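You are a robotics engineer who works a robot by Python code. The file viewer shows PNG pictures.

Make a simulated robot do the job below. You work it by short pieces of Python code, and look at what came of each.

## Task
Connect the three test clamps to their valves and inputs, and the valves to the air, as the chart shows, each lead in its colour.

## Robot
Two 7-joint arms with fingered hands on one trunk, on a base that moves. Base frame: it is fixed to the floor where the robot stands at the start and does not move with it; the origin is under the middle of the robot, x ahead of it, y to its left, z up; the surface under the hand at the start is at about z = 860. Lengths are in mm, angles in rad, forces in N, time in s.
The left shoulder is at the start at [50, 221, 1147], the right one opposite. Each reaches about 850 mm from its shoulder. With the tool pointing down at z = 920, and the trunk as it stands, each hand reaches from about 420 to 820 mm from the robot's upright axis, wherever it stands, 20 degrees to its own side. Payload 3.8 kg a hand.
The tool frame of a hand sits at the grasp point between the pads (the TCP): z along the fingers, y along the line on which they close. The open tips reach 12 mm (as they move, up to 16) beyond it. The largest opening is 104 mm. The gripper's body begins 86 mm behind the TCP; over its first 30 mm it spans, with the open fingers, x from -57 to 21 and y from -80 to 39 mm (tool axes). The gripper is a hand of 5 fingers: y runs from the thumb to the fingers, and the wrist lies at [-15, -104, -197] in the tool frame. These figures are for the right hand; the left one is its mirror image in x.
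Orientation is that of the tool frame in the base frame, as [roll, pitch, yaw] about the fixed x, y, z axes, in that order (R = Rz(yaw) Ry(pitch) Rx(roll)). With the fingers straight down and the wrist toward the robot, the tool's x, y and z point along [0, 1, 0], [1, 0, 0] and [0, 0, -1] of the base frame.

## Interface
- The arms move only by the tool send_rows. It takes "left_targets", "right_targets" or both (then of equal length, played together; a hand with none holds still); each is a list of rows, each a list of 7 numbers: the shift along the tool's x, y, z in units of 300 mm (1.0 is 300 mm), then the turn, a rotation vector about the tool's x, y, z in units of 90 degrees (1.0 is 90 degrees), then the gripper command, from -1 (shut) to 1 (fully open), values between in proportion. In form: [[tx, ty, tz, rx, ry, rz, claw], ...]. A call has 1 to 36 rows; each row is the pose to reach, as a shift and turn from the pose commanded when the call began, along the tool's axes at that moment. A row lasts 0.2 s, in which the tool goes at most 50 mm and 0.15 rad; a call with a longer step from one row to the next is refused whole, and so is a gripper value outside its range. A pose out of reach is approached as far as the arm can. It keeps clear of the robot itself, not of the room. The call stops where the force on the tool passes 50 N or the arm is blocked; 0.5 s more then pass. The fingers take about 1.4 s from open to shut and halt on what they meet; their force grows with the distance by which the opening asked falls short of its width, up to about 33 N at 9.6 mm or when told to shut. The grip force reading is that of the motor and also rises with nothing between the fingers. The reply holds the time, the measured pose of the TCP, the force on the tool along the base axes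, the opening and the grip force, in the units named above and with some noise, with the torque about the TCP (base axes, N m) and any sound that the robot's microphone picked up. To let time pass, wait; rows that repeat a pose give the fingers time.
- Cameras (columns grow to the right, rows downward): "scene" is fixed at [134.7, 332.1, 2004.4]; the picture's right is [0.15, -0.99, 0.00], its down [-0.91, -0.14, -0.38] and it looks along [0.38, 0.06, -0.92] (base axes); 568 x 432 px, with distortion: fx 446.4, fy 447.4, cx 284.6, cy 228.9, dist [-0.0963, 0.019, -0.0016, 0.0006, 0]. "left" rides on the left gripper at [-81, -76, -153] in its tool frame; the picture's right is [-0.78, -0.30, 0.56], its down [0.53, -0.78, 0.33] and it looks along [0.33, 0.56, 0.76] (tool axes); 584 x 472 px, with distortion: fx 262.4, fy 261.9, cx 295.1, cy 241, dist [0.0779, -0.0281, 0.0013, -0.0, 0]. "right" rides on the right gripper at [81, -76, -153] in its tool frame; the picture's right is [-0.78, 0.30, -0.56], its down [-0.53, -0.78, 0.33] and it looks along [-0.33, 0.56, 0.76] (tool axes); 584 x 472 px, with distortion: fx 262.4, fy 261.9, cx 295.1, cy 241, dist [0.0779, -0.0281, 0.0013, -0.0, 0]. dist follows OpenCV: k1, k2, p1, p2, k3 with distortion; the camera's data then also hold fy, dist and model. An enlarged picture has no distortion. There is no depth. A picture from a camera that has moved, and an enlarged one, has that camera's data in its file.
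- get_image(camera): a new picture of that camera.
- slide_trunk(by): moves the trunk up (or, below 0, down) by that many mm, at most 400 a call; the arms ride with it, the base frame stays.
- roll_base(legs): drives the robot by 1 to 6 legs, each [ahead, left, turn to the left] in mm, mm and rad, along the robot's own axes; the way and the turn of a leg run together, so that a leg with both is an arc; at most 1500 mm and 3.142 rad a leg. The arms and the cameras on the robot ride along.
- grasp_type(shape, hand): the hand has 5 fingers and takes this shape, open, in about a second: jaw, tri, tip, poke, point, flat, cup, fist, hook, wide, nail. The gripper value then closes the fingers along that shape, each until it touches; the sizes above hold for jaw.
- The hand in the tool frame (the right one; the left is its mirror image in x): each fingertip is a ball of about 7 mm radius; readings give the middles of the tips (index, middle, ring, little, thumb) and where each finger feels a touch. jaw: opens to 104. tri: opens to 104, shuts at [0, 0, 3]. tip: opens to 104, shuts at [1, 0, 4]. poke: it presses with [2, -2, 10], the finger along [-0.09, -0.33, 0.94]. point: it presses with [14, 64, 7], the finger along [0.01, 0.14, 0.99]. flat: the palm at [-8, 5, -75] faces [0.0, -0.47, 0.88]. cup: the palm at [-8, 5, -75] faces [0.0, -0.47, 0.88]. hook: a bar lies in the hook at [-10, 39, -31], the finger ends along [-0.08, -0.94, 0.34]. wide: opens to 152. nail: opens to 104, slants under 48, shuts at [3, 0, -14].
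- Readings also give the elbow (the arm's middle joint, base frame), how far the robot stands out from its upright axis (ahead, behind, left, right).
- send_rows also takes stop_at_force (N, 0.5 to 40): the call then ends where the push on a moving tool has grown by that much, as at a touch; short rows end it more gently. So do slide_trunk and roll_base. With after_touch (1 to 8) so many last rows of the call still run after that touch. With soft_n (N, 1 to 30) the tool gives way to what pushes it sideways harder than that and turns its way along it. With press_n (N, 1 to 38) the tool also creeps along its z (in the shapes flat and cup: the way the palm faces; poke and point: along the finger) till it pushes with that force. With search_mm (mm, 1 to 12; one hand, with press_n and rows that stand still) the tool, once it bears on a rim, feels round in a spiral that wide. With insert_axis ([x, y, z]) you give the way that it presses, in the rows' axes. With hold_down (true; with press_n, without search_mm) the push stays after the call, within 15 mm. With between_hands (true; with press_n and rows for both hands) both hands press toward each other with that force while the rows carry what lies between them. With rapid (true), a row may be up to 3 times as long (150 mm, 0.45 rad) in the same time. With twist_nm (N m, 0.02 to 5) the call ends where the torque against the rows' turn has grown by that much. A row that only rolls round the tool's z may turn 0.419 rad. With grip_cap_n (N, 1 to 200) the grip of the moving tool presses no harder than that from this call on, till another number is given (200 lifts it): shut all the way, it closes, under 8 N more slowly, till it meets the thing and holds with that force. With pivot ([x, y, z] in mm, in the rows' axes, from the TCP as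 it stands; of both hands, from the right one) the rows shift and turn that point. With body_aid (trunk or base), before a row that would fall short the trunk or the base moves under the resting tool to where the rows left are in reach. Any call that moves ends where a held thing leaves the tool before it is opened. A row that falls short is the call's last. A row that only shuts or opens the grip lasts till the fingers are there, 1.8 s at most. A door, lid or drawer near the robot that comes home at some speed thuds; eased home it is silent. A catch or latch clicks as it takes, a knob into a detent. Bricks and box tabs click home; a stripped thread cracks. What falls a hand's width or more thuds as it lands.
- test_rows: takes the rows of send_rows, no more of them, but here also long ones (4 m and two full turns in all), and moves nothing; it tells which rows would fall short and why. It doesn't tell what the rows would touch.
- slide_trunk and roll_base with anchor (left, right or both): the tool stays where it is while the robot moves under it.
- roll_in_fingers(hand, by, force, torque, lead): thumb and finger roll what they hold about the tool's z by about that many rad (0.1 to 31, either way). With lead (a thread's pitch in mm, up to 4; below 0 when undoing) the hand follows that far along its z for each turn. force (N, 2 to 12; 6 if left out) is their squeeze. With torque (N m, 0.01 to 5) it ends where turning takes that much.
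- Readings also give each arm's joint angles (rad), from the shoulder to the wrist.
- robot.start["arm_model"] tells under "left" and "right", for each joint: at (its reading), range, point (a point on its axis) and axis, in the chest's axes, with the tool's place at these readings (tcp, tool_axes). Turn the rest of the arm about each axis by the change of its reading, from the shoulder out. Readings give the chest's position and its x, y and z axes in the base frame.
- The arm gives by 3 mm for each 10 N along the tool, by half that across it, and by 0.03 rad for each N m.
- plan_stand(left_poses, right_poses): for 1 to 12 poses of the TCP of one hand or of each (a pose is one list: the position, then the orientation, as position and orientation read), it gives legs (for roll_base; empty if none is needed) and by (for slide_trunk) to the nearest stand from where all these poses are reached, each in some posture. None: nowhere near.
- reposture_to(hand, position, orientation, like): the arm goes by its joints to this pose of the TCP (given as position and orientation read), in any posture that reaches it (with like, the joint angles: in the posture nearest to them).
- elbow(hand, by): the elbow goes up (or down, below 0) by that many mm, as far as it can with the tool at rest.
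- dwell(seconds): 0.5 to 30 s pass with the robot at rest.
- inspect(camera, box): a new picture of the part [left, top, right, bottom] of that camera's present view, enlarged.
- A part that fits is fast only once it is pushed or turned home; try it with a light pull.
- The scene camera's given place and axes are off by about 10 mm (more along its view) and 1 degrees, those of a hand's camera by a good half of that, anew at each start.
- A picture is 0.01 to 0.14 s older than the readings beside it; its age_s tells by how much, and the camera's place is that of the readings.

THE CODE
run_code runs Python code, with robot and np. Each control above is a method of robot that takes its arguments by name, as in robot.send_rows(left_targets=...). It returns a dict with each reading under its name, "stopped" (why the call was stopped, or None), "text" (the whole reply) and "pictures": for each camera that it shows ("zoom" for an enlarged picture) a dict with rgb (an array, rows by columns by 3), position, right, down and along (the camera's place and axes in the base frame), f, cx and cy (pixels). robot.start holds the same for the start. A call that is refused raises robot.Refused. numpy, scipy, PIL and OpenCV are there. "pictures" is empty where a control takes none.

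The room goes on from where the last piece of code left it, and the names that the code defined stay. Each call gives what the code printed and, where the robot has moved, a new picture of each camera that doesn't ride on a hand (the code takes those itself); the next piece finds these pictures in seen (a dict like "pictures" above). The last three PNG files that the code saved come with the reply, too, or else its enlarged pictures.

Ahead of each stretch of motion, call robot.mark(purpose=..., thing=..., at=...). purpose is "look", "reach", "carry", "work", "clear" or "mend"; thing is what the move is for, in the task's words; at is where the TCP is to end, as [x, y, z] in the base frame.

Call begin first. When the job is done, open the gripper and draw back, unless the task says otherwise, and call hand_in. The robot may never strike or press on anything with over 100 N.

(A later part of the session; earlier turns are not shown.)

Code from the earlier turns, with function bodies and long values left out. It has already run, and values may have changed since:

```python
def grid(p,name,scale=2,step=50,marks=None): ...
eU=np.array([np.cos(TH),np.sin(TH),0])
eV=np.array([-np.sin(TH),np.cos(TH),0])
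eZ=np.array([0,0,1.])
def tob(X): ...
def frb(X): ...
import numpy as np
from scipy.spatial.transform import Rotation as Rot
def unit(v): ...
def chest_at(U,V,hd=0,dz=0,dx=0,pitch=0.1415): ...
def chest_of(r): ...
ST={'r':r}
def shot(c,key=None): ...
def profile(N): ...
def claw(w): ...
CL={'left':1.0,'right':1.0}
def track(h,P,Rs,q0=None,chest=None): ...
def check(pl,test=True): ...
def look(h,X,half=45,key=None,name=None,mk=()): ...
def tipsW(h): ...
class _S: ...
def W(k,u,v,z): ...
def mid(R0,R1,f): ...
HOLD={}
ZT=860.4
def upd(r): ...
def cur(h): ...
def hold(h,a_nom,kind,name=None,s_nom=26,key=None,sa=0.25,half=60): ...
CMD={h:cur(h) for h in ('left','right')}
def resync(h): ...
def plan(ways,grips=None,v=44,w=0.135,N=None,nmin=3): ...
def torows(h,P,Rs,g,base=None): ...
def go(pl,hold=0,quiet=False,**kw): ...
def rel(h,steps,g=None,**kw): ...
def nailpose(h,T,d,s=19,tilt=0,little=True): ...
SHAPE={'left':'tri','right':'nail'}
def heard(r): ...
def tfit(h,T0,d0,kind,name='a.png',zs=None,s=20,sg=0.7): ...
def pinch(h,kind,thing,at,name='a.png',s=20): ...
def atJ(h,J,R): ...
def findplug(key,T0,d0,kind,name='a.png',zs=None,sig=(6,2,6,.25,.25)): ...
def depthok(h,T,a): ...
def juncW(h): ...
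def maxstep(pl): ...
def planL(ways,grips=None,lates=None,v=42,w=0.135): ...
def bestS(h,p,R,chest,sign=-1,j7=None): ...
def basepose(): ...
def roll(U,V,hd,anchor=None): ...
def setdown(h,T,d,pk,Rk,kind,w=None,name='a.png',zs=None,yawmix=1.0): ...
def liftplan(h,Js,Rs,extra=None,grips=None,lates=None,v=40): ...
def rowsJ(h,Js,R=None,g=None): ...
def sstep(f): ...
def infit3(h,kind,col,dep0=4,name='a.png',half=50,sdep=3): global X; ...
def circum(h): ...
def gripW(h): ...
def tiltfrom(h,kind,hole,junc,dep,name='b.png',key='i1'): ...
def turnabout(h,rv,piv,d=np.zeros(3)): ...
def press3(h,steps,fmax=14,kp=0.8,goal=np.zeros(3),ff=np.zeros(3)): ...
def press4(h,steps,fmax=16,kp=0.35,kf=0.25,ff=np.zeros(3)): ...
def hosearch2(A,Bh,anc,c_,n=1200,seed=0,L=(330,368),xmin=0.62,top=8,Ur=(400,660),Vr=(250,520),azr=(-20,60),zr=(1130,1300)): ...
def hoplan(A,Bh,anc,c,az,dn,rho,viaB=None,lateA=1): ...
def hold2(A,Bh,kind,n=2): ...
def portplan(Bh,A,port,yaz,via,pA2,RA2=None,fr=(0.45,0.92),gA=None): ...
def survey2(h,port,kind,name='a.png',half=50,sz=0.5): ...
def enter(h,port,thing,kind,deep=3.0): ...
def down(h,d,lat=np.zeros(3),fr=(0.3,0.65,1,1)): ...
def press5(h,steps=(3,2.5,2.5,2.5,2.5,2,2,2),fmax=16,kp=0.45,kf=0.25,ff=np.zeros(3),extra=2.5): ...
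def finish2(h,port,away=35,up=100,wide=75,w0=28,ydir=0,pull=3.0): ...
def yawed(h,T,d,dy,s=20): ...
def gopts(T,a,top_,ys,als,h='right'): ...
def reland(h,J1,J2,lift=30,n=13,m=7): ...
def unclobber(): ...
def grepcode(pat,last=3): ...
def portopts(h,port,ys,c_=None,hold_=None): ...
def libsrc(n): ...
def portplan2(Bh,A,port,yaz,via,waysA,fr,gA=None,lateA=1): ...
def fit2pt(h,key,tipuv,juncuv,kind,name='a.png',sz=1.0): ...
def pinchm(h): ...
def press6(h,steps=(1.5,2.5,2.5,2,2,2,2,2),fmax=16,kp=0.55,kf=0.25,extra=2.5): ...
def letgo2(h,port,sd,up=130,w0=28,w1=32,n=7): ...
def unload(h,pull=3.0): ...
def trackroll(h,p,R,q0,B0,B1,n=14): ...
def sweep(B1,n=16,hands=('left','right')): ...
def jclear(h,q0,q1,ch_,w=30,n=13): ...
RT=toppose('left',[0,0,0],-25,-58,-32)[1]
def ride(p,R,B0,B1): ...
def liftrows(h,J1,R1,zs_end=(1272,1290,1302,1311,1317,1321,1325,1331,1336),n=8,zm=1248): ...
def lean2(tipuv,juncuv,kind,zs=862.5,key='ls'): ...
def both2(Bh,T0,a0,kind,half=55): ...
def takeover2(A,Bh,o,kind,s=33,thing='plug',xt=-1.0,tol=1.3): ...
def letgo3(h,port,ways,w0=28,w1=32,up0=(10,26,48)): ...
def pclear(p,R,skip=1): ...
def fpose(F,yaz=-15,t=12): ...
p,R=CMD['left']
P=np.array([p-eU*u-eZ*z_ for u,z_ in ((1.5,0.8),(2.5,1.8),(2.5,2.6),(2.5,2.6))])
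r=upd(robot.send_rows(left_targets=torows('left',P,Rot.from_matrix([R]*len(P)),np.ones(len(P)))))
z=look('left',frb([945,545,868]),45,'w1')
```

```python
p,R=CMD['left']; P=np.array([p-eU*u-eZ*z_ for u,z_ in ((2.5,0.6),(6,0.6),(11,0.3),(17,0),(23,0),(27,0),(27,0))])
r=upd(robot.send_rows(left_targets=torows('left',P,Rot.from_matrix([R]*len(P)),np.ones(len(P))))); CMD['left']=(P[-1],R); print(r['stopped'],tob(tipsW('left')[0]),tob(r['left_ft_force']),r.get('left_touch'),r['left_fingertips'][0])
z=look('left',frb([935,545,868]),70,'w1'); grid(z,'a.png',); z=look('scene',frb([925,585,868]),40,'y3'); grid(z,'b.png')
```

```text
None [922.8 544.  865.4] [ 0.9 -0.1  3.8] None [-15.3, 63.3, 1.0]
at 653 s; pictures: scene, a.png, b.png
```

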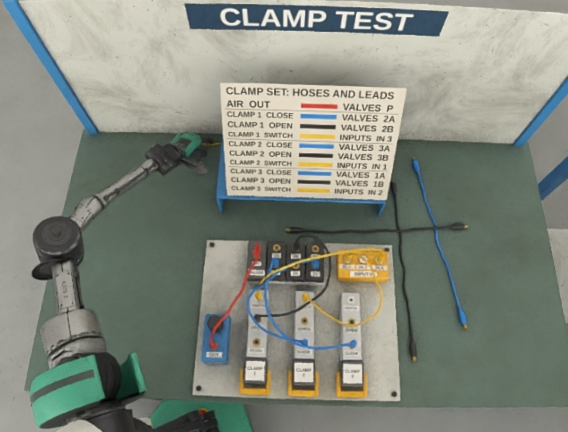

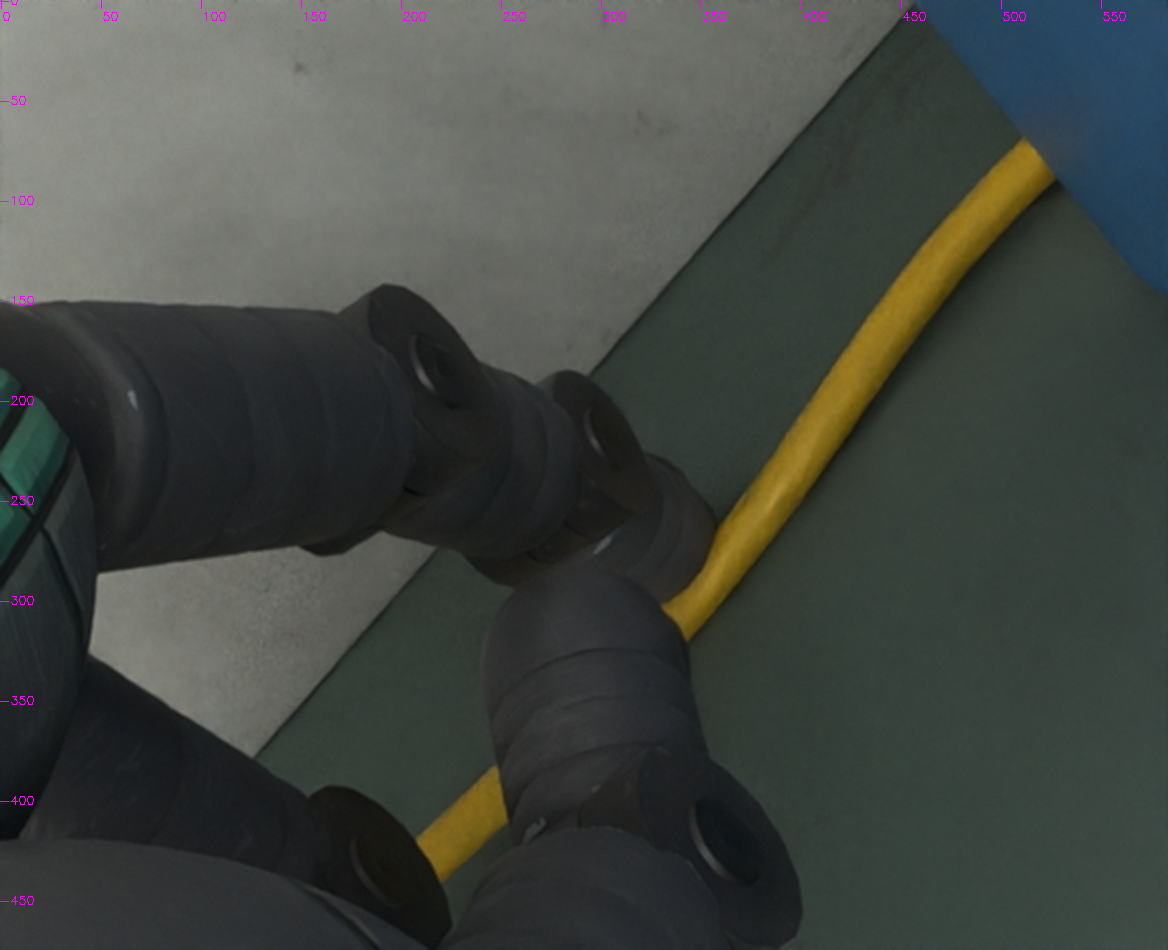

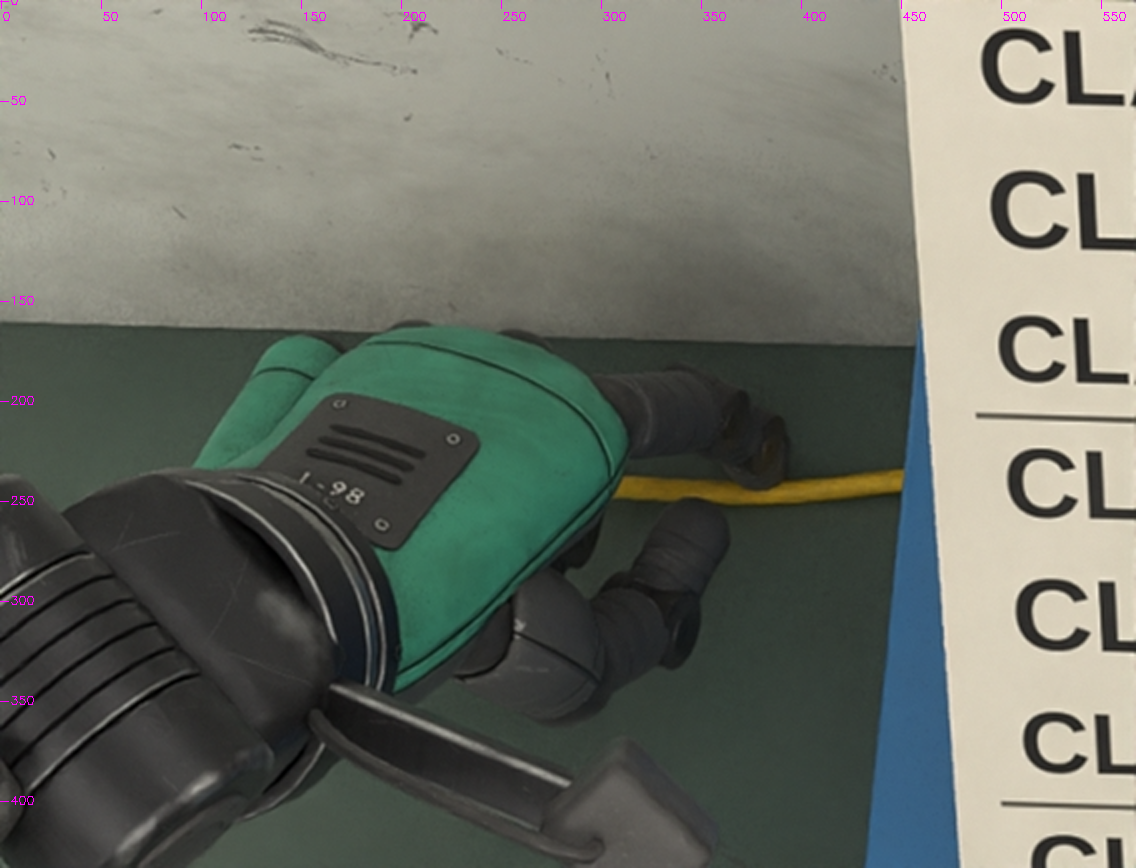

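```python
p,R=CMD['left']; f=profile(8)[0]; P=np.array([p-eU*80*x+eV*12*x+eZ*0.3 for x in np.r_[f,1]])
r=upd(robot.send_rows(left_targets=torows('left',P,Rot.from_matrix([R]*len(P)),np.ones(len(P))))); CMD['left']=(P[-1],R); print(r['stopped'],tob(tipsW('left')[0]),tob(r['left_ft_force']),r.get('left_touch'),r['left_fingertips'][0],np.round(r['left_joint angles'],2))
grid(shot('left','l'),'a.png',); z=look('scene',frb([870,600,868]),60,'y3'); grid(z,'b.png')
```

```text
None [838.3 558.6 866.8] [ 0.6 -0.9  2.1] None [-12.3, 61.9, -0.2] [ 2.1  2.  -2.1  1.6  0.9 -0.7  0.8]
at 656 s; pictures: scene, a.png, b.png
```

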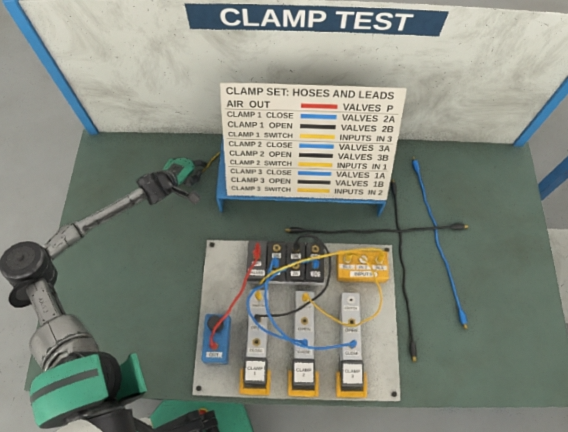

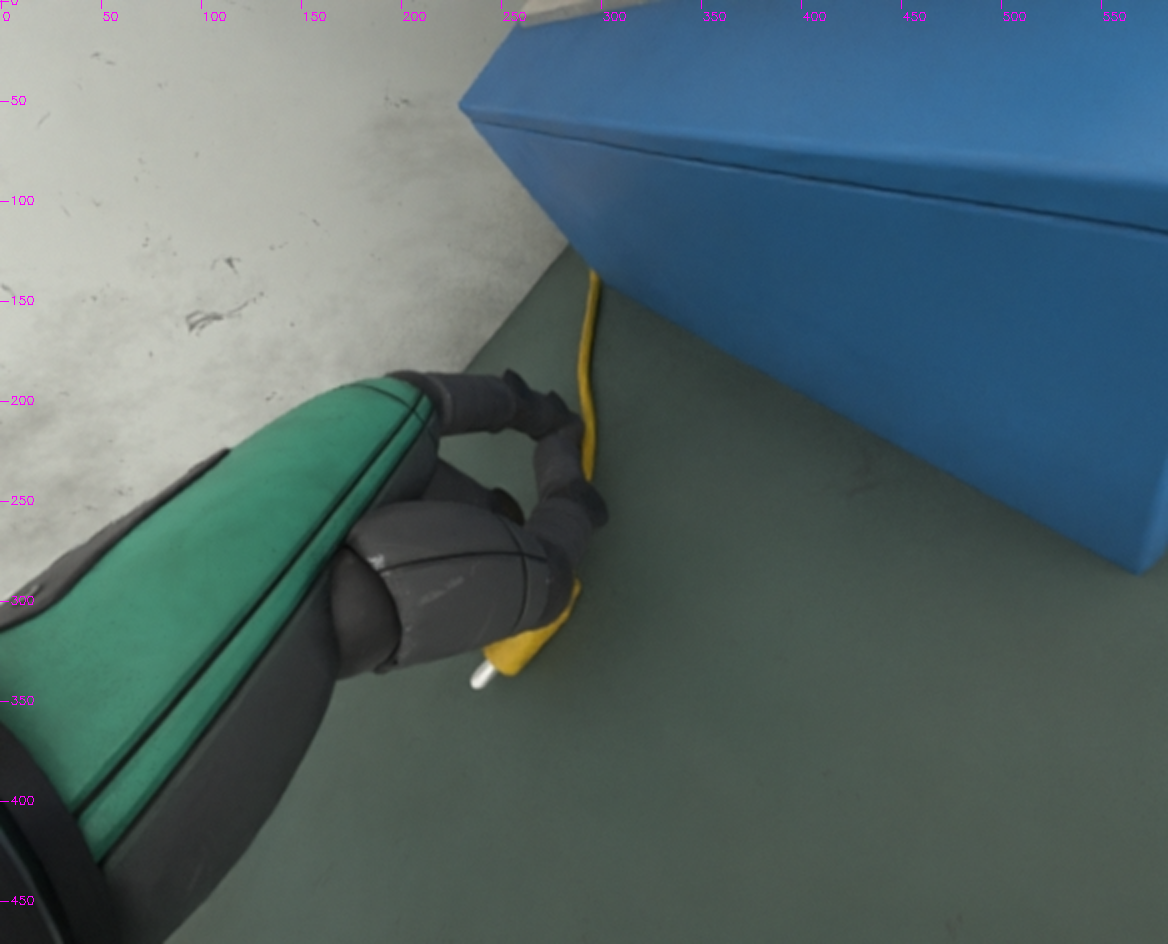

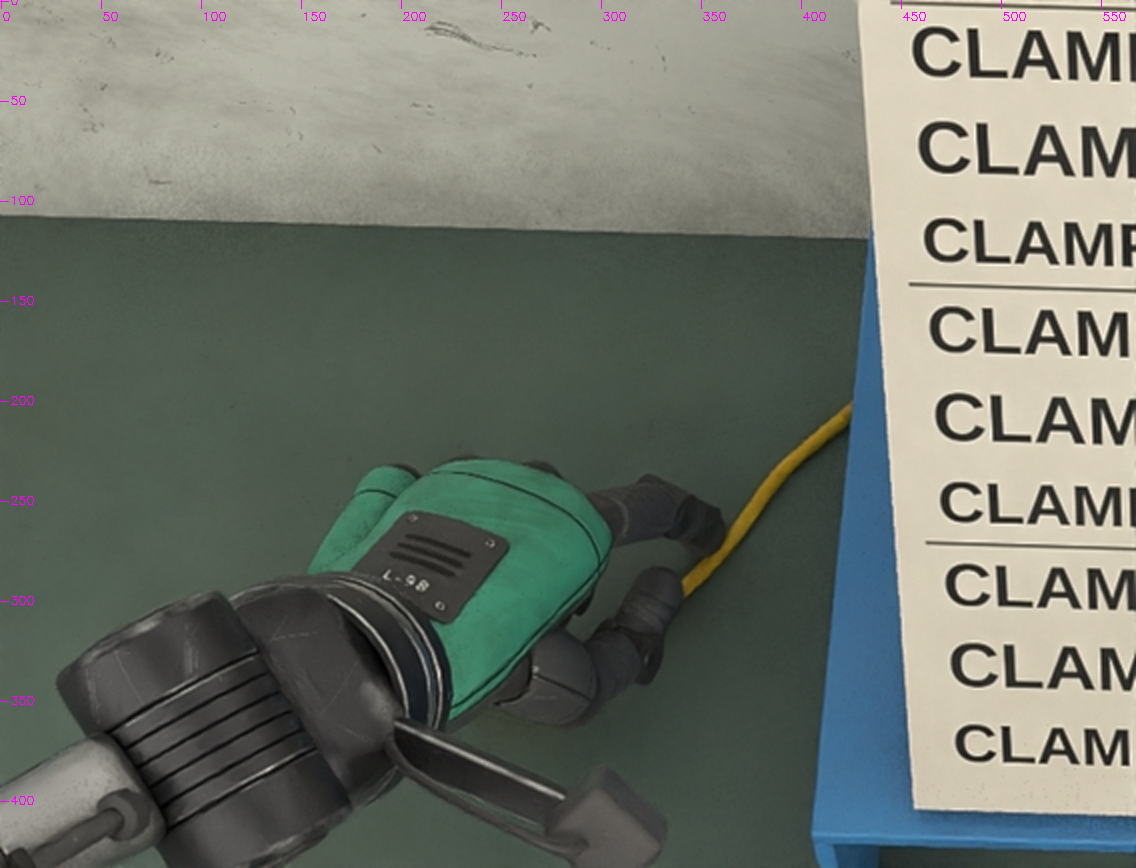

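```python
T0=W('l',476,684,868); B0=W('l',560,608,868); d0=unit(T0-B0); print(tob(T0),tob(d0))
z=look('left',T0-d0*25,50,'tf'); T3,d3=findplug('tf',T0,d0,'Y','a.png')
pk,Rk=nailpose('left',T3,d3,20,0); ch=chest_of(ST['r']); print(bestS('left',pk,Rk,ch))
p,R=CMD['left']
pl=planL({'left':[(p+frb([3,0,22]),R),(pk+[0,0,62],Rk)]},v=30); check(pl)
print([pclear(p_,R_,1)[:2] for p_,R_ in zip(pl['left'][0],pl['left'][1].as_matrix())])
```

```text
[784.5 638.4 868. ] [0.1 1.  0. ]
plug [784.4 639.  867.9] az 91 score 43
(0.74, array([-0.3,  0.9,  0.8,  1.6,  0.5, -1.3,  0.7]))
left N 6 clear 0 (13.9, 'table', [-1.0, -60.0, -25.0]) track (0.07, 0.45, 78) [2.08, 1.99, -1.95, 1.62, 0.9, -1.15, 0.96]
arm-arm 1 565
every row is in reach
left fingertips at the last pose, as now bent (base frame): [[768.0, 706.0, 914.0], [697.0, 720.0, 971.0], [692.0, 735.0, 977.0], [690.0, 746.0, 981.0], [738.0, 698.0, 941.0]]
[(28, 'table'), (49, 'table'), (68, 'table'), (69, 'chart'), (65, 'chart'), (63, 'chart')]
at 656 s; pictures: scene, a.png
```

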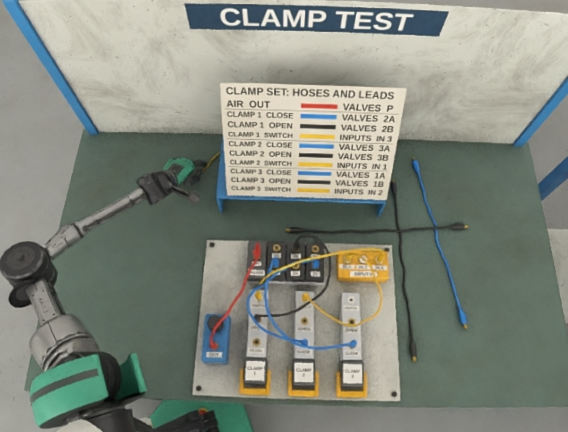

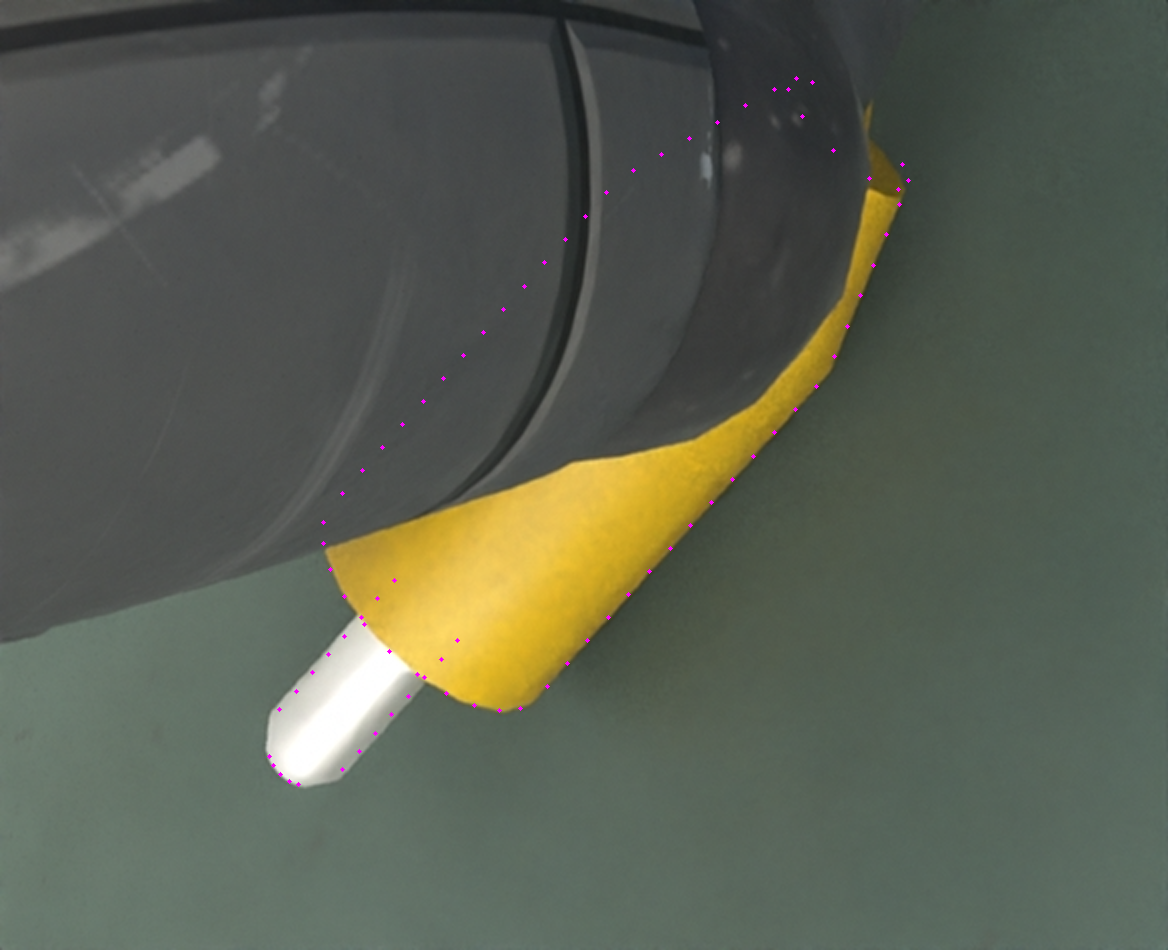

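```python
robot.mark(purpose='reach',thing='plug of the last yellow lead',at=pk.tolist())
go(pl); r=upd(robot.grasp_type(shape='nail',hand='left')); SHAPE['left']='nail'; CL['left']=1.0; print(r['left_fingertips'])
z=look('left',T3-d3*25,90,'tf'); grid(z,'b.png'); T3,d3=findplug('tf',T3,d3,'Y','a.png',sig=(8,2,8,.25,.25))
```

```text
["left joints allow a turn about the tool's z of: [1.745, -1.92]"]
err [ 1.6 -0.9  1.9] 0.008 t 657.1 None [] left [784.9 623.  914.8] F [0.4, 0.4, 0.0] w 0.0 g 0.0 tips [-14.0, 63.0, -0.3] [-17.9, 31.2, -26.6] touch []
[[0.3, 56.6, 2.9], [9.3, -3.9, -48.1], [24.4, -8.9, -58.9], [36.5, -9.4, -64.2], [-1.3, -56.0, 2.8]]
plug [783.5 638.8 867.7] az 91 score 57
at 658 s; pictures: scene, b.png, a.png
```

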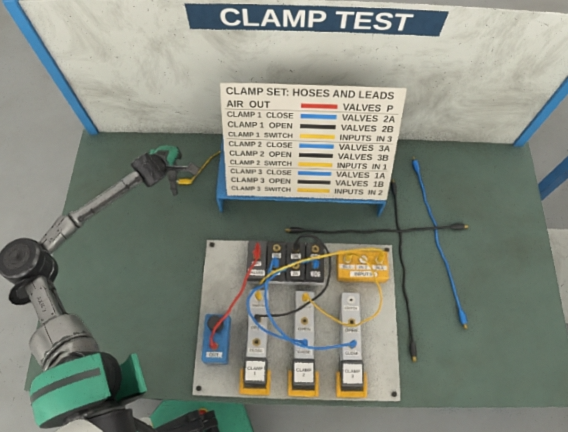

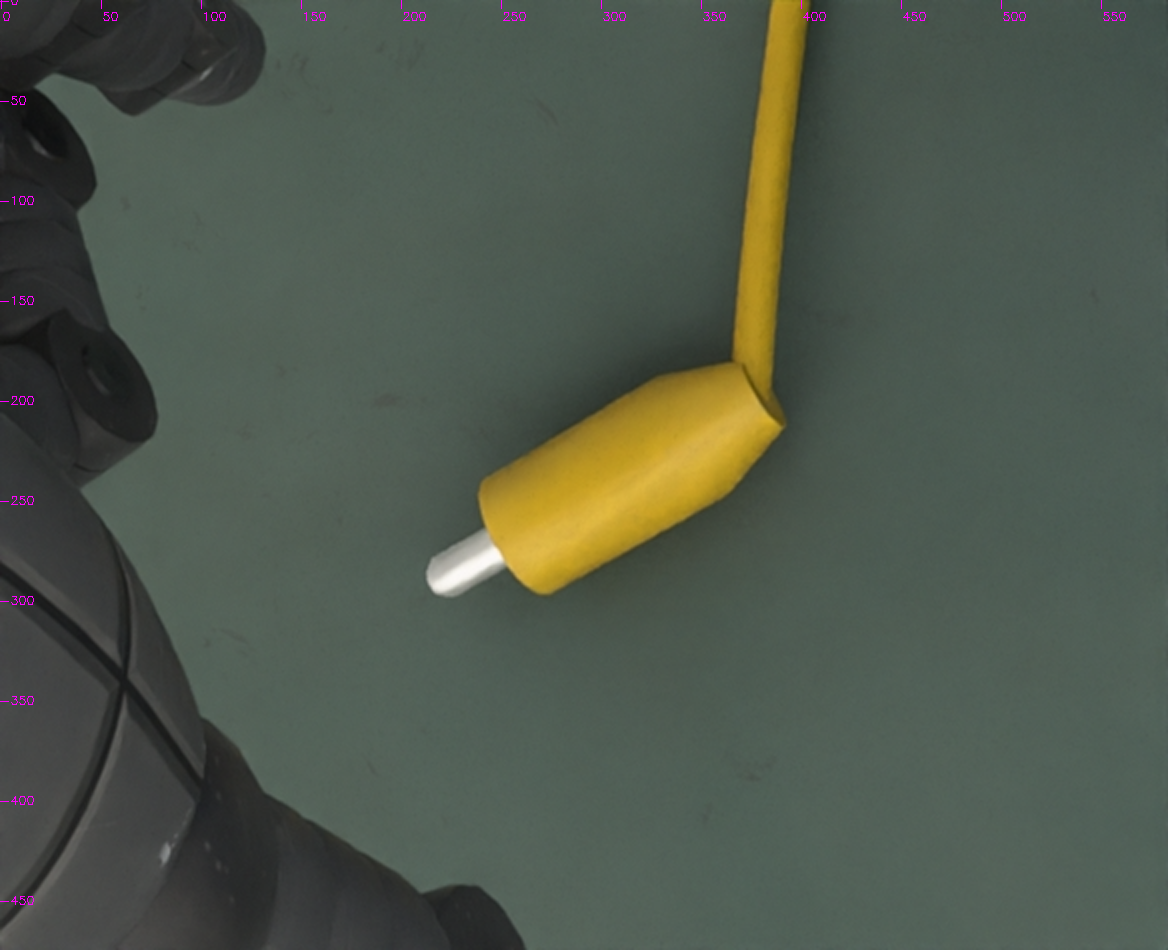

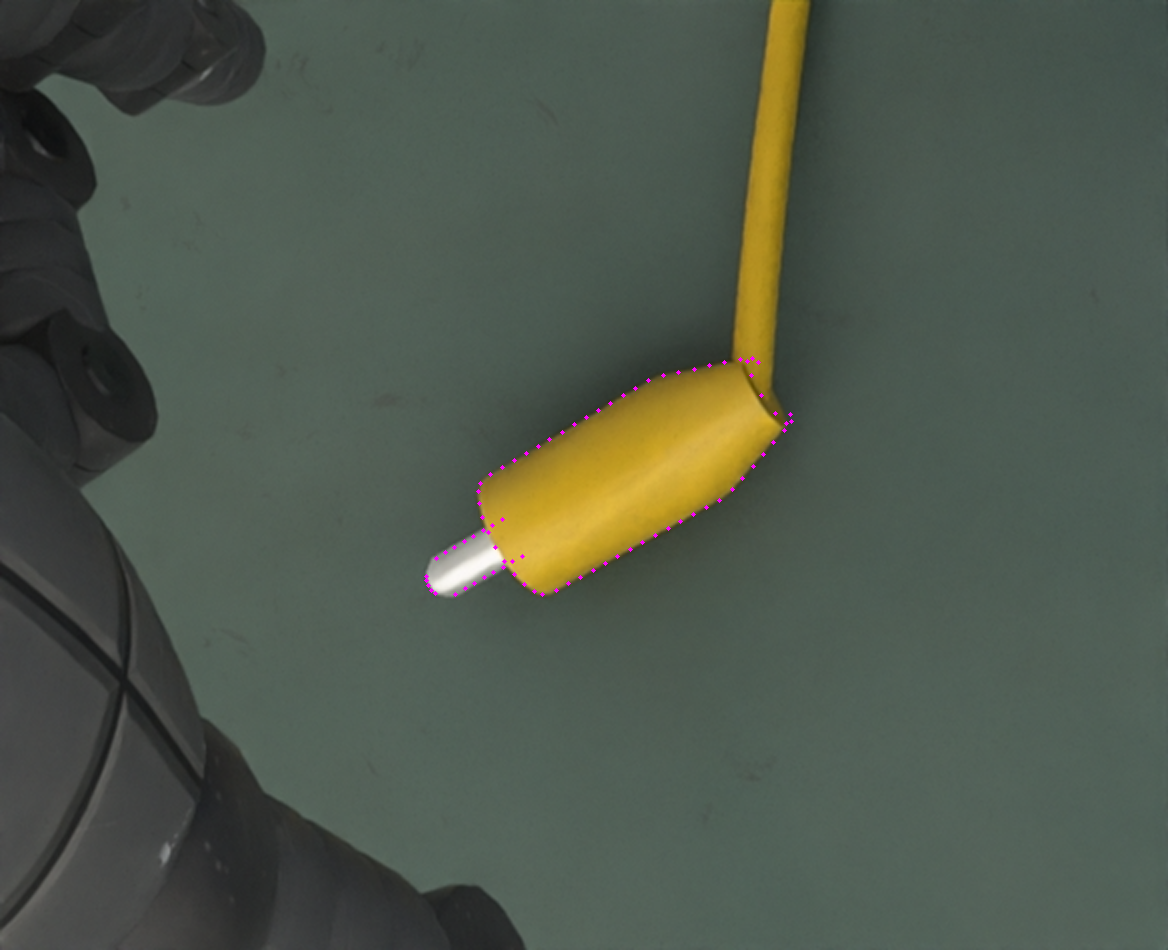

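```python
pk,Rk=nailpose('left',T3,d3,20,0)
pl=plan({'left':[(pk+[0,0,30],Rk)]},{'left':claw(24)},N=6); go(pl,hold=1)
T,d,pk,Rk=tfit('left',T3,d3,'Y','b.png')
T,a=setdown('left',T,d,pk,Rk,'Y'); print(depthok('left',T,a),ST['r']['left_ft_force'])
```

```text
["left joints allow a turn about the tool's z of: [1.571, -1.92]"]
err [-0.2 -0.5  0.4] 0.008 t 662.2 None [] left [785.3 620.9 882.9] F [0.0, 0.8, 0.2] w 27.8 g 1.0 tips [-1.8, 18.9, -13.8] [-2.5, -23.1, -14.9] touch []
plug [785.1 640.4 868. ] az 91 score 55 moved [1.6 1.6 0.3]
left tip(tool) [18.9  1.5 15.3] alpha -89.8 ay 0.5 s 21.2 off [-0.1  3.4 29.5] tip(bench) [785.1 640.4 868. ] tilt 89.9
["left joints allow a turn about the tool's z of: [1.396, -1.745]"]
err [0.  2.7 2. ] 0.011 t 663.4 None [] left [787.1 620.3 855. ] F [-0.5, -0.1, 0.9] w 23.9 g 0.1 tips [-2.7, 18.7, -13.8] [-2.4, -20.4, -14.8] touch []
t 664.4 None [] left [785.9 619.2 852.3] F [-0.3, 0.6, 4.5] w 24.2 g 0.2 tips [-2.1, 18.9, -14.5] [-2.4, -20.4, -14.8] touch [[-6.3, 15.0, -7.2], [-0.6, -20.0, -7.8]]
score 56 left tip(tool) [ 20.6   0.1 -14. ] alpha -89.8 ay -0.2 s 22.9 off [0.  0.9 0.5] tip(bench) [784.8 640.9 867.1] tilt 89.6
True [-0.3, 0.6, 4.5]
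at 664 s; pictures: scene, b.png, a.png
```

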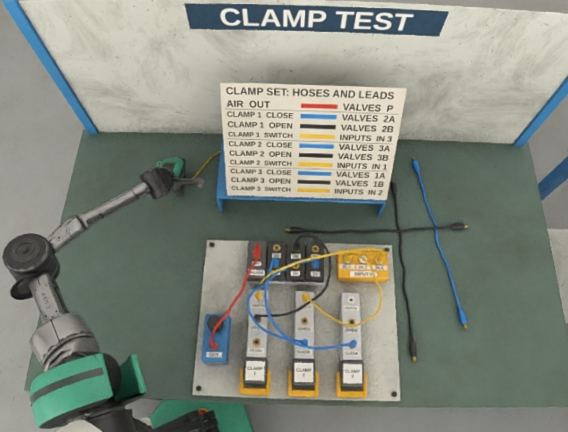

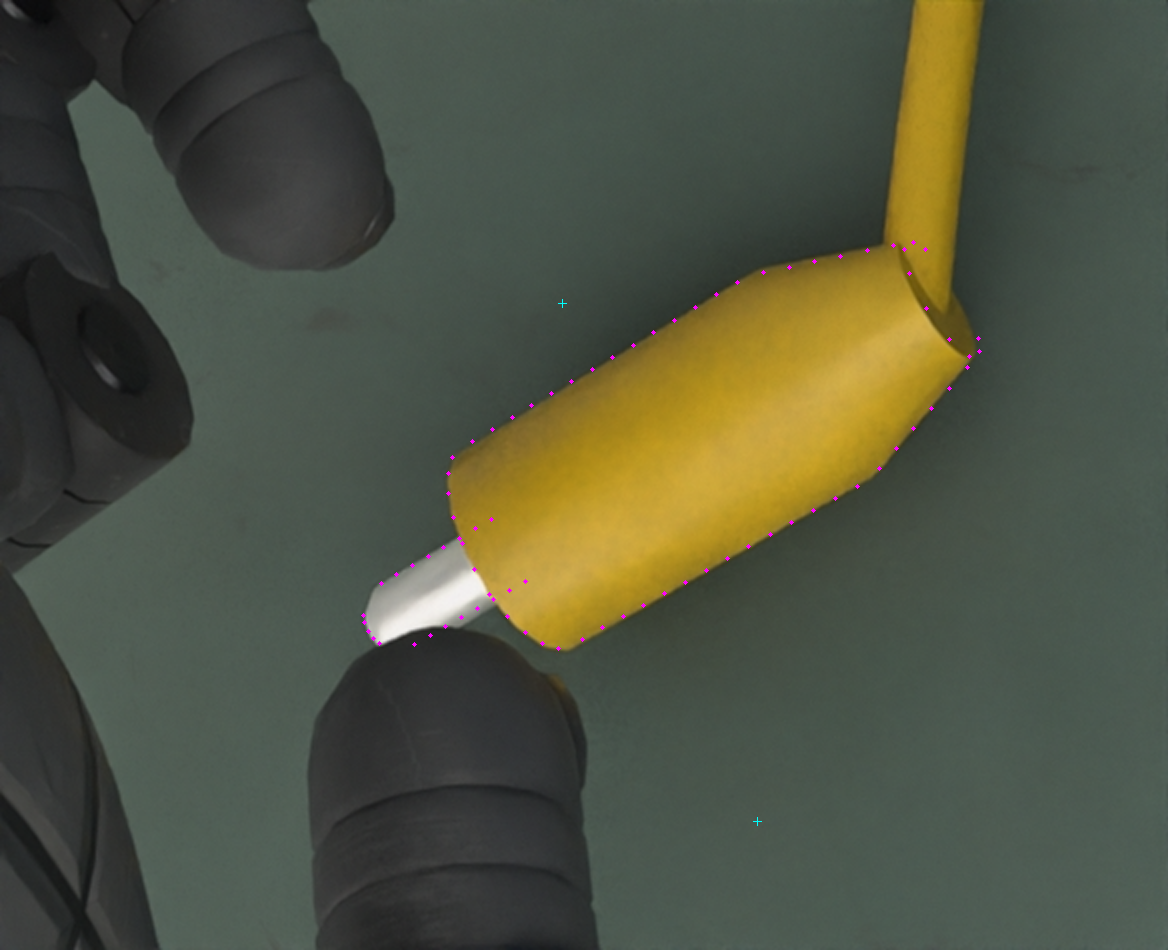

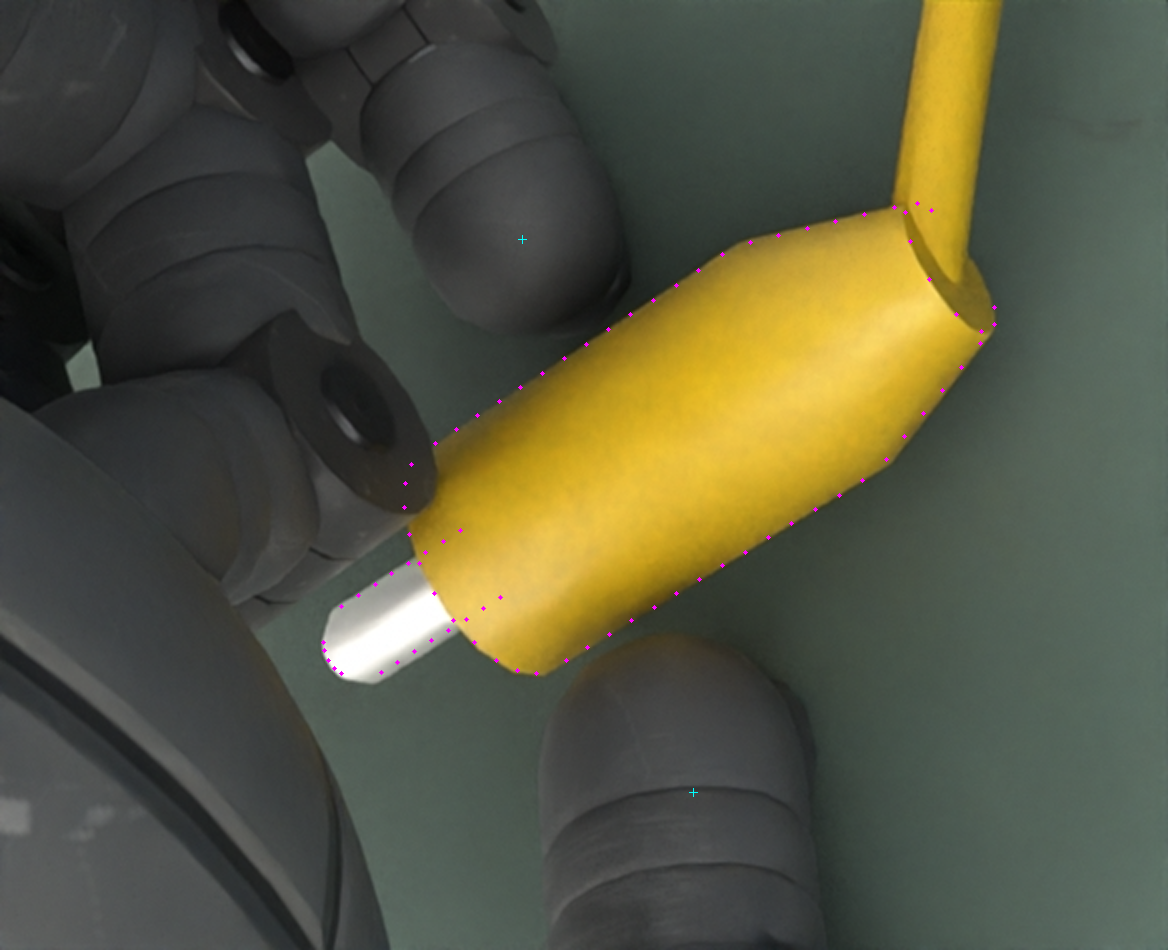

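```python
dd=unit(a*[1,1,0]); rel('left',[dd*1.6+eZ*0.5,dd*2.4+eZ*0.3]); resync('left')
pinch('left','Y','yellow lead',frb([455,680,1320]))
R0=cur('left')[1]; R1=mid(R0,RT,0.25); pl=liftplan('left',[[792,615,915],[800,650,965]],[mid(R0,RT,0.08),R1],v=30); check(pl); Q,info=track('left',*pl['left'][:2])
B1=(-115,480,-0.68); p_,R_=ride(pl['left'][0][-1],pl['left'][1][-1].as_matrix(),basepose(),B1); print(tob(p_).round())
pt,_=atJ('left',[460,760,1336],RT); P=np.array([p_+(pt-p_)*f for f in np.linspace(0.06,1,16)]); Rs=Rot.from_matrix([mid(R_,RT,f) for f in np.linspace(0.06,1,16)])
Q2,info=track('left',P,Rs,Q[-1],chest_at(*B1)); print(info,Q2[::3].round(1))
```

```text
["left joints allow a turn about the tool's z of: [1.396, -1.745]"]
err [-0.4  1.3 -0.2] 0.008 t 665.2 None [] left [787.5 621.5 852.9] F [0.1, -2.0, 6.2] w 24.0 g 0.0 tips [-2.1, 18.9, -14.5] [-2.4, -20.4, -14.8] touch [[-5.4, 15.2, -7.6], [-0.7, -21.0, -7.5]]
   moved [0.4 1.1 0.5]
t 665.9 None [] left [786.9 621.  853.2] F [2.1, 0.1, 3.6] w 14.5 g 4.0 tips [-3.5, 13.0, -14.6] [-1.7, -14.9, -14.8] touch [[-4.4, 10.7, -9.6], [-2.1, -11.0, -11.6]]
["left joints allow a turn about the tool's z of: [1.571, -1.92]"]
err [ 0.9 -3.1  2.8] 0.005 t 667.0 None [] left [787.8 624.5 875.6] F [0.4, 0.1, -0.5] w 9.9 g 11.9 tips [-4.2, 10.7, -13.1] [-2.8, -14.1, -15.9] touch [[-3.3, 7.1, -14.1], [-3.5, -7.3, -15.2]]
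   moved [-0.9  3.1 21.2]
score 43 left tip(tool) [ 16.7   1.8 -14.8] alpha -89.7 ay 4.5 s 20.4 off [-0.1  1.9 -0.4] tip(bench) [786.6 641.3 889.9] tilt 89.6
left N 6 clear 0 (38.4, 'table', [-2.0, -39.0, -30.0]) track (0.11, 0.4, 87) [1.72, 2.17, -1.72, 1.66, 0.97, -0.69, 0.6]
arm-arm 5 561
every row is in reach
left fingertips at the last pose, as now bent (base frame): [[735.0, 767.0, 969.0], [712.0, 780.0, 1008.0], [710.0, 794.0, 1015.0], [711.0, 806.0, 1023.0], [711.0, 772.0, 965.0]]
[588. 914. 955.]
(0.77, 0.21, 9) [[ 1.8  2.2 -1.6  1.7  1.1 -0.7  0.4]
 [ 2.1  2.3 -1.6  1.9  1.2 -0.8 -0.1]
 [ 2.3  2.3 -1.4  1.9  1.5 -1.  -0.5]
 [ 2.5  2.2 -1.4  1.8  1.6 -1.2 -0.8]
 [ 2.6  2.  -1.2  1.6  1.8 -1.4 -1. ]
 [ 2.6  1.8 -1.1  1.4  2.  -1.6 -1.2]]
at 667 s; pictures: scene, a.png
```

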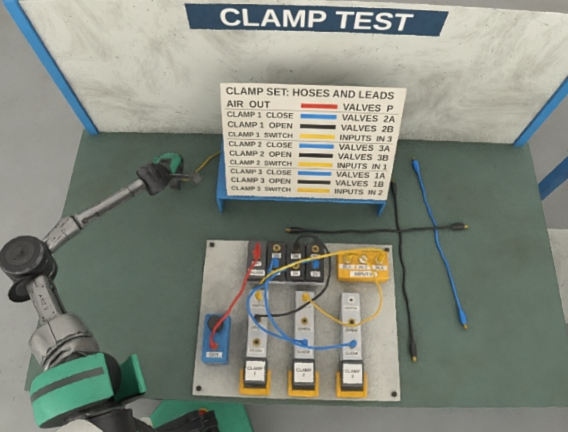

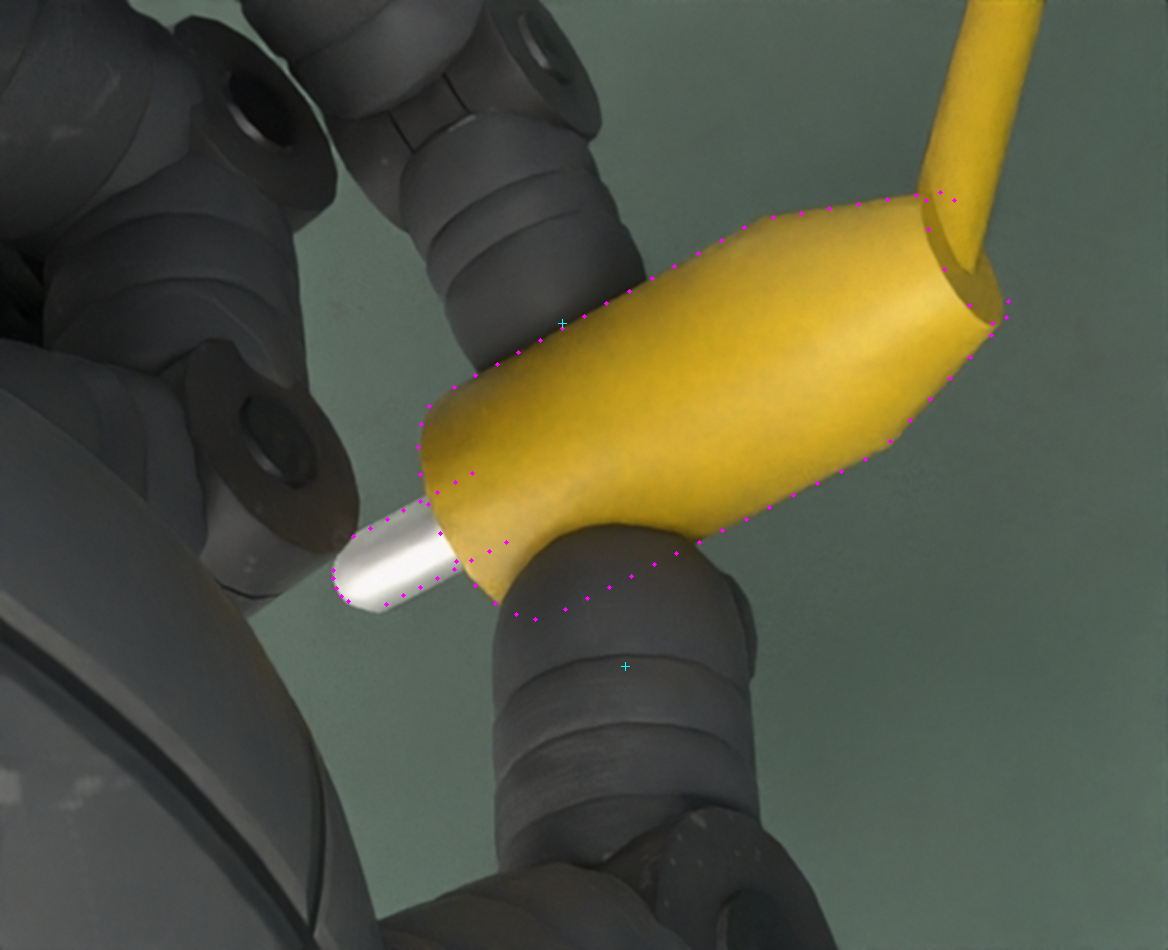

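```python
pl=liftplan('left',[[792,615,915],[797,645,955]],[mid(R0,RT,0.03),mid(R0,RT,0.12)],v=30); check(pl,False)
go(pl); ch=roll(-115,480,-0.68); print(heard(ST['r']),np.round(ST['r']['left_joint angles'],2))
z=look('scene',frb([800,640,868]),110,'y3'); grid(z,'a.png'); hold('left',HOLD['left'][1],'Y',None,s_nom=21)
```

```text
left N 6 clear 0 (38.1, 'table', [-2.0, -39.0, -30.0]) track (0.05, 0.44, 78) [1.95, 2.13, -1.8, 1.63, 0.94, -0.95, 0.69]
arm-arm 5 563
["left joints allow a turn about the tool's z of: [1.571, -2.269]"]
err [-2.7  1.8  0.1] 0.006 t 668.7 None [] left [809.3 677.1 942.3] F [-0.4, 0.0, -0.9] w 9.9 g 11.8 tips [-4.2, 10.7, -13.1] [-2.8, -14.1, -15.9] touch [[-4.1, 7.6, -14.5], [-3.3, -8.6, -14.3]]
None [-117.7  475.1   -0.7]
t 671.3 None [] left [578.8 910.3 940.2] F [-0.5, -0.1, -0.5] w 10.0 g 11.6 tips [-4.2, 11.3, -14.3] [-4.1, -14.2, -14.6] touch [[-3.3, 7.0, -14.2], [-4.0, -9.1, -15.3]]
t 671.3 None [] right [ -21.5 -237.  1158.8] F [0.1, 1.3, -0.9] w 32.5 g 0.1 tips [8.6, 22.7, 3.9] [-0.4, -24.2, 3.8] touch []
[] [ 2.   2.1 -1.8  1.6  0.9 -0.9  0.7]
score 42 left tip(tool) [ 15.7  -0.1 -14.9] alpha -90.6 ay -0.7 s 19.8 off [ 0.   1.6 -0.2] tip(bench) [571.5 922.8 956.6] tilt 93.0
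at 672 s; pictures: scene, a.png
```

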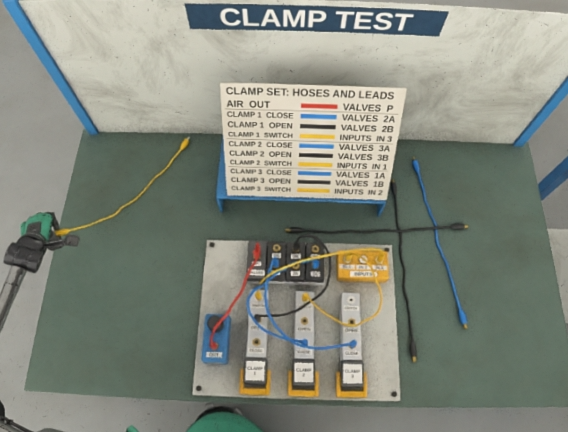

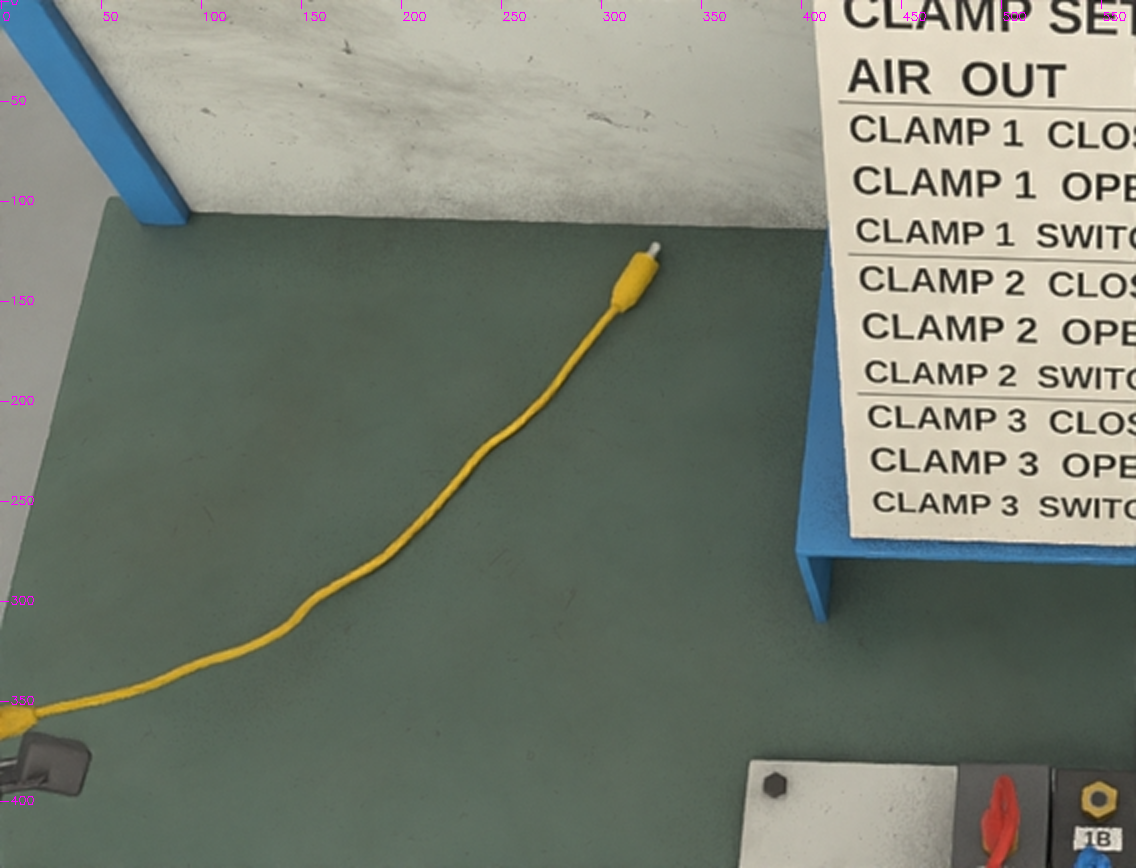

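```python
pl=liftrows('left',[460,760],RT,n=16); check(pl)
ms=maxstep(pl)['left']
if ms[0]<49 and ms[1]<0.148 and 'every row' in robot.test_rows(left_targets=torows('left',*pl['left']))['text']:
    go(pl,hold=1); print(heard(ST['r']),np.round(ST['r']['left_joint angles'],2))
    m=sweep((-118,478,0.2),hands=('right',))
    trackroll('left',*cur('left'),np.array(ST['r']['left_joint angles']),basepose(),(-118,478,0.2),n=9)
```

```text
{'left': (29, 0.134)}
left N 25 clear 0 (99.0, 'table', [-2.0, 15.0, -14.0]) track (0.76, 0.2, 21) [2.35, 1.88, -1.08, 1.47, 2.08, -1.49, -1.28]
arm-arm 8 551
every row is in reach
left fingertips at the last pose, as now bent (base frame): [[383.0, 811.0, 1363.0], [354.0, 839.0, 1390.0], [358.0, 849.0, 1404.0], [361.0, 856.0, 1415.0], [382.0, 834.0, 1352.0]]
["left joints allow a turn about the tool's z of: [0.698, -4.014]"]
err [ 0.3 -0.2 -1.2] 0.004 t 677.1 None [] left [ 493.9  763.9 1355.1] F [0.4, -0.3, -0.2] w 10.0 g 12.3 tips [-3.6, 11.9, -14.1] [-4.1, -14.2, -14.6] touch [[-3.1, 7.2, -14.4], [-4.7, -8.6, -15.1]]
[] [ 2.3  1.9 -1.   1.5  2.1 -1.4 -1.3]
right [(501, 322), (473, 307), (442, 296), (410, 289), (379, 287), (347, 287), (316, 287), (286, 287), (257, 287), (230, 287), (205, 277), (182, 259), (164, 244), (149, 235), (138, 232), (122, 231)]
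(-117, 476, np.float64(-0.48), 0.64, [2.0, 1.7, -0.9, 1.4, 2.2, -1.3, -1.3])
(-118, 477, np.float64(-0.19), 0.71, [1.7, 1.2, -0.7, 1.3, 2.1, -1.3, -1.4])
(-118, 478, np.float64(0.1), 0.72, [1.9, 0.7, -0.8, 1.0, 2.1, -1.3, -1.5])
(-118, 478, np.float64(0.2), 0.71, [1.9, 0.6, -0.8, 0.8, 2.1, -1.3, -1.6])
at 677 s; pictures: scene
```

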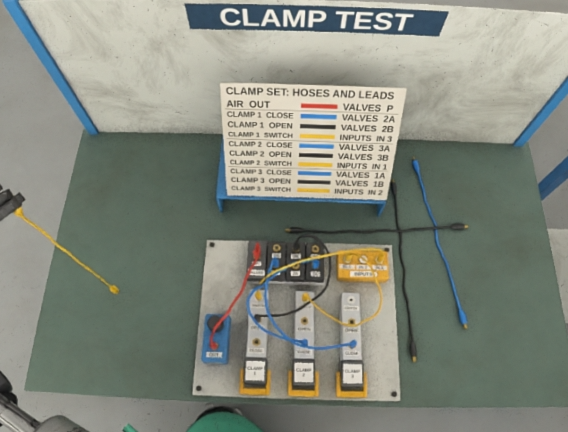

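```python
ch=roll(-118,478,0.2,'left'); print(np.round(ST['r']['left_joint angles'],2))
hold('left',HOLD['left'][1],'Y',None,s_nom=21); J0=tob(juncW('left')); print(J0)
z=look('scene',frb([440,750,890]),42,'ls'); grid(z,'b.png')
J1=np.array([452,758,1312.]); J2=np.array([452,680,1311.])
Js=[J0+(J1-J0)*sstep(x) for x in np.arange(1,6)/5]+[J1+(J2-J1)*sstep(x) for x in np.arange(1,8)/7]
pl=rowsJ('left',Js); go(pl,hold=2); print(tob(juncW('left')))
z=look('scene',frb([430,700,890]),42,'ls'); grid(z,'a.png')
```

```text
None [-115.2  476.5    0.2]
t 687.4 None [] left [ 486.   778.2 1353.7] F [0.2, 0.1, -0.2] w 10.0 g 12.4 tips [-3.7, 10.8, -13.9] [-2.9, -14.1, -15.3] touch [[-4.6, 6.9, -13.5], [-3.4, -8.5, -14.8]]
t 687.4 None [] right [ 502.3  107.4 1158.8] F [-0.4, 0.1, 0.7] w 32.5 g 0.1 tips [8.6, 22.7, 3.9] [-0.4, -24.2, 3.8] touch []
[ 1.9  0.7 -1.1  0.9  2.4 -1.2 -1.6]
score 39 left tip(tool) [ 16.    0.9 -16. ] alpha -92.7 ay 3.4 s 19.4 off [-0.1  1.4 -0.4] tip(bench) [ 481.9  789.1 1374.4] tilt 140.4
[ 453.   775.5 1335.9]
["left joints allow a turn about the tool's z of: [1.571, -0.698]"]
err [0.1 0.  0.3] 0.004 t 690.7 None [] left [ 485.2  682.9 1328.8] F [-0.2, -0.3, -0.4] w 9.9 g 12.1 tips [-2.9, 11.0, -13.4] [-4.3, -13.6, -14.8] touch [[-4.1, 6.5, -14.4], [-4.5, -9.3, -15.6]]
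[ 451.9  680.  1310.8]
at 691 s; pictures: scene, b.png, a.png
```

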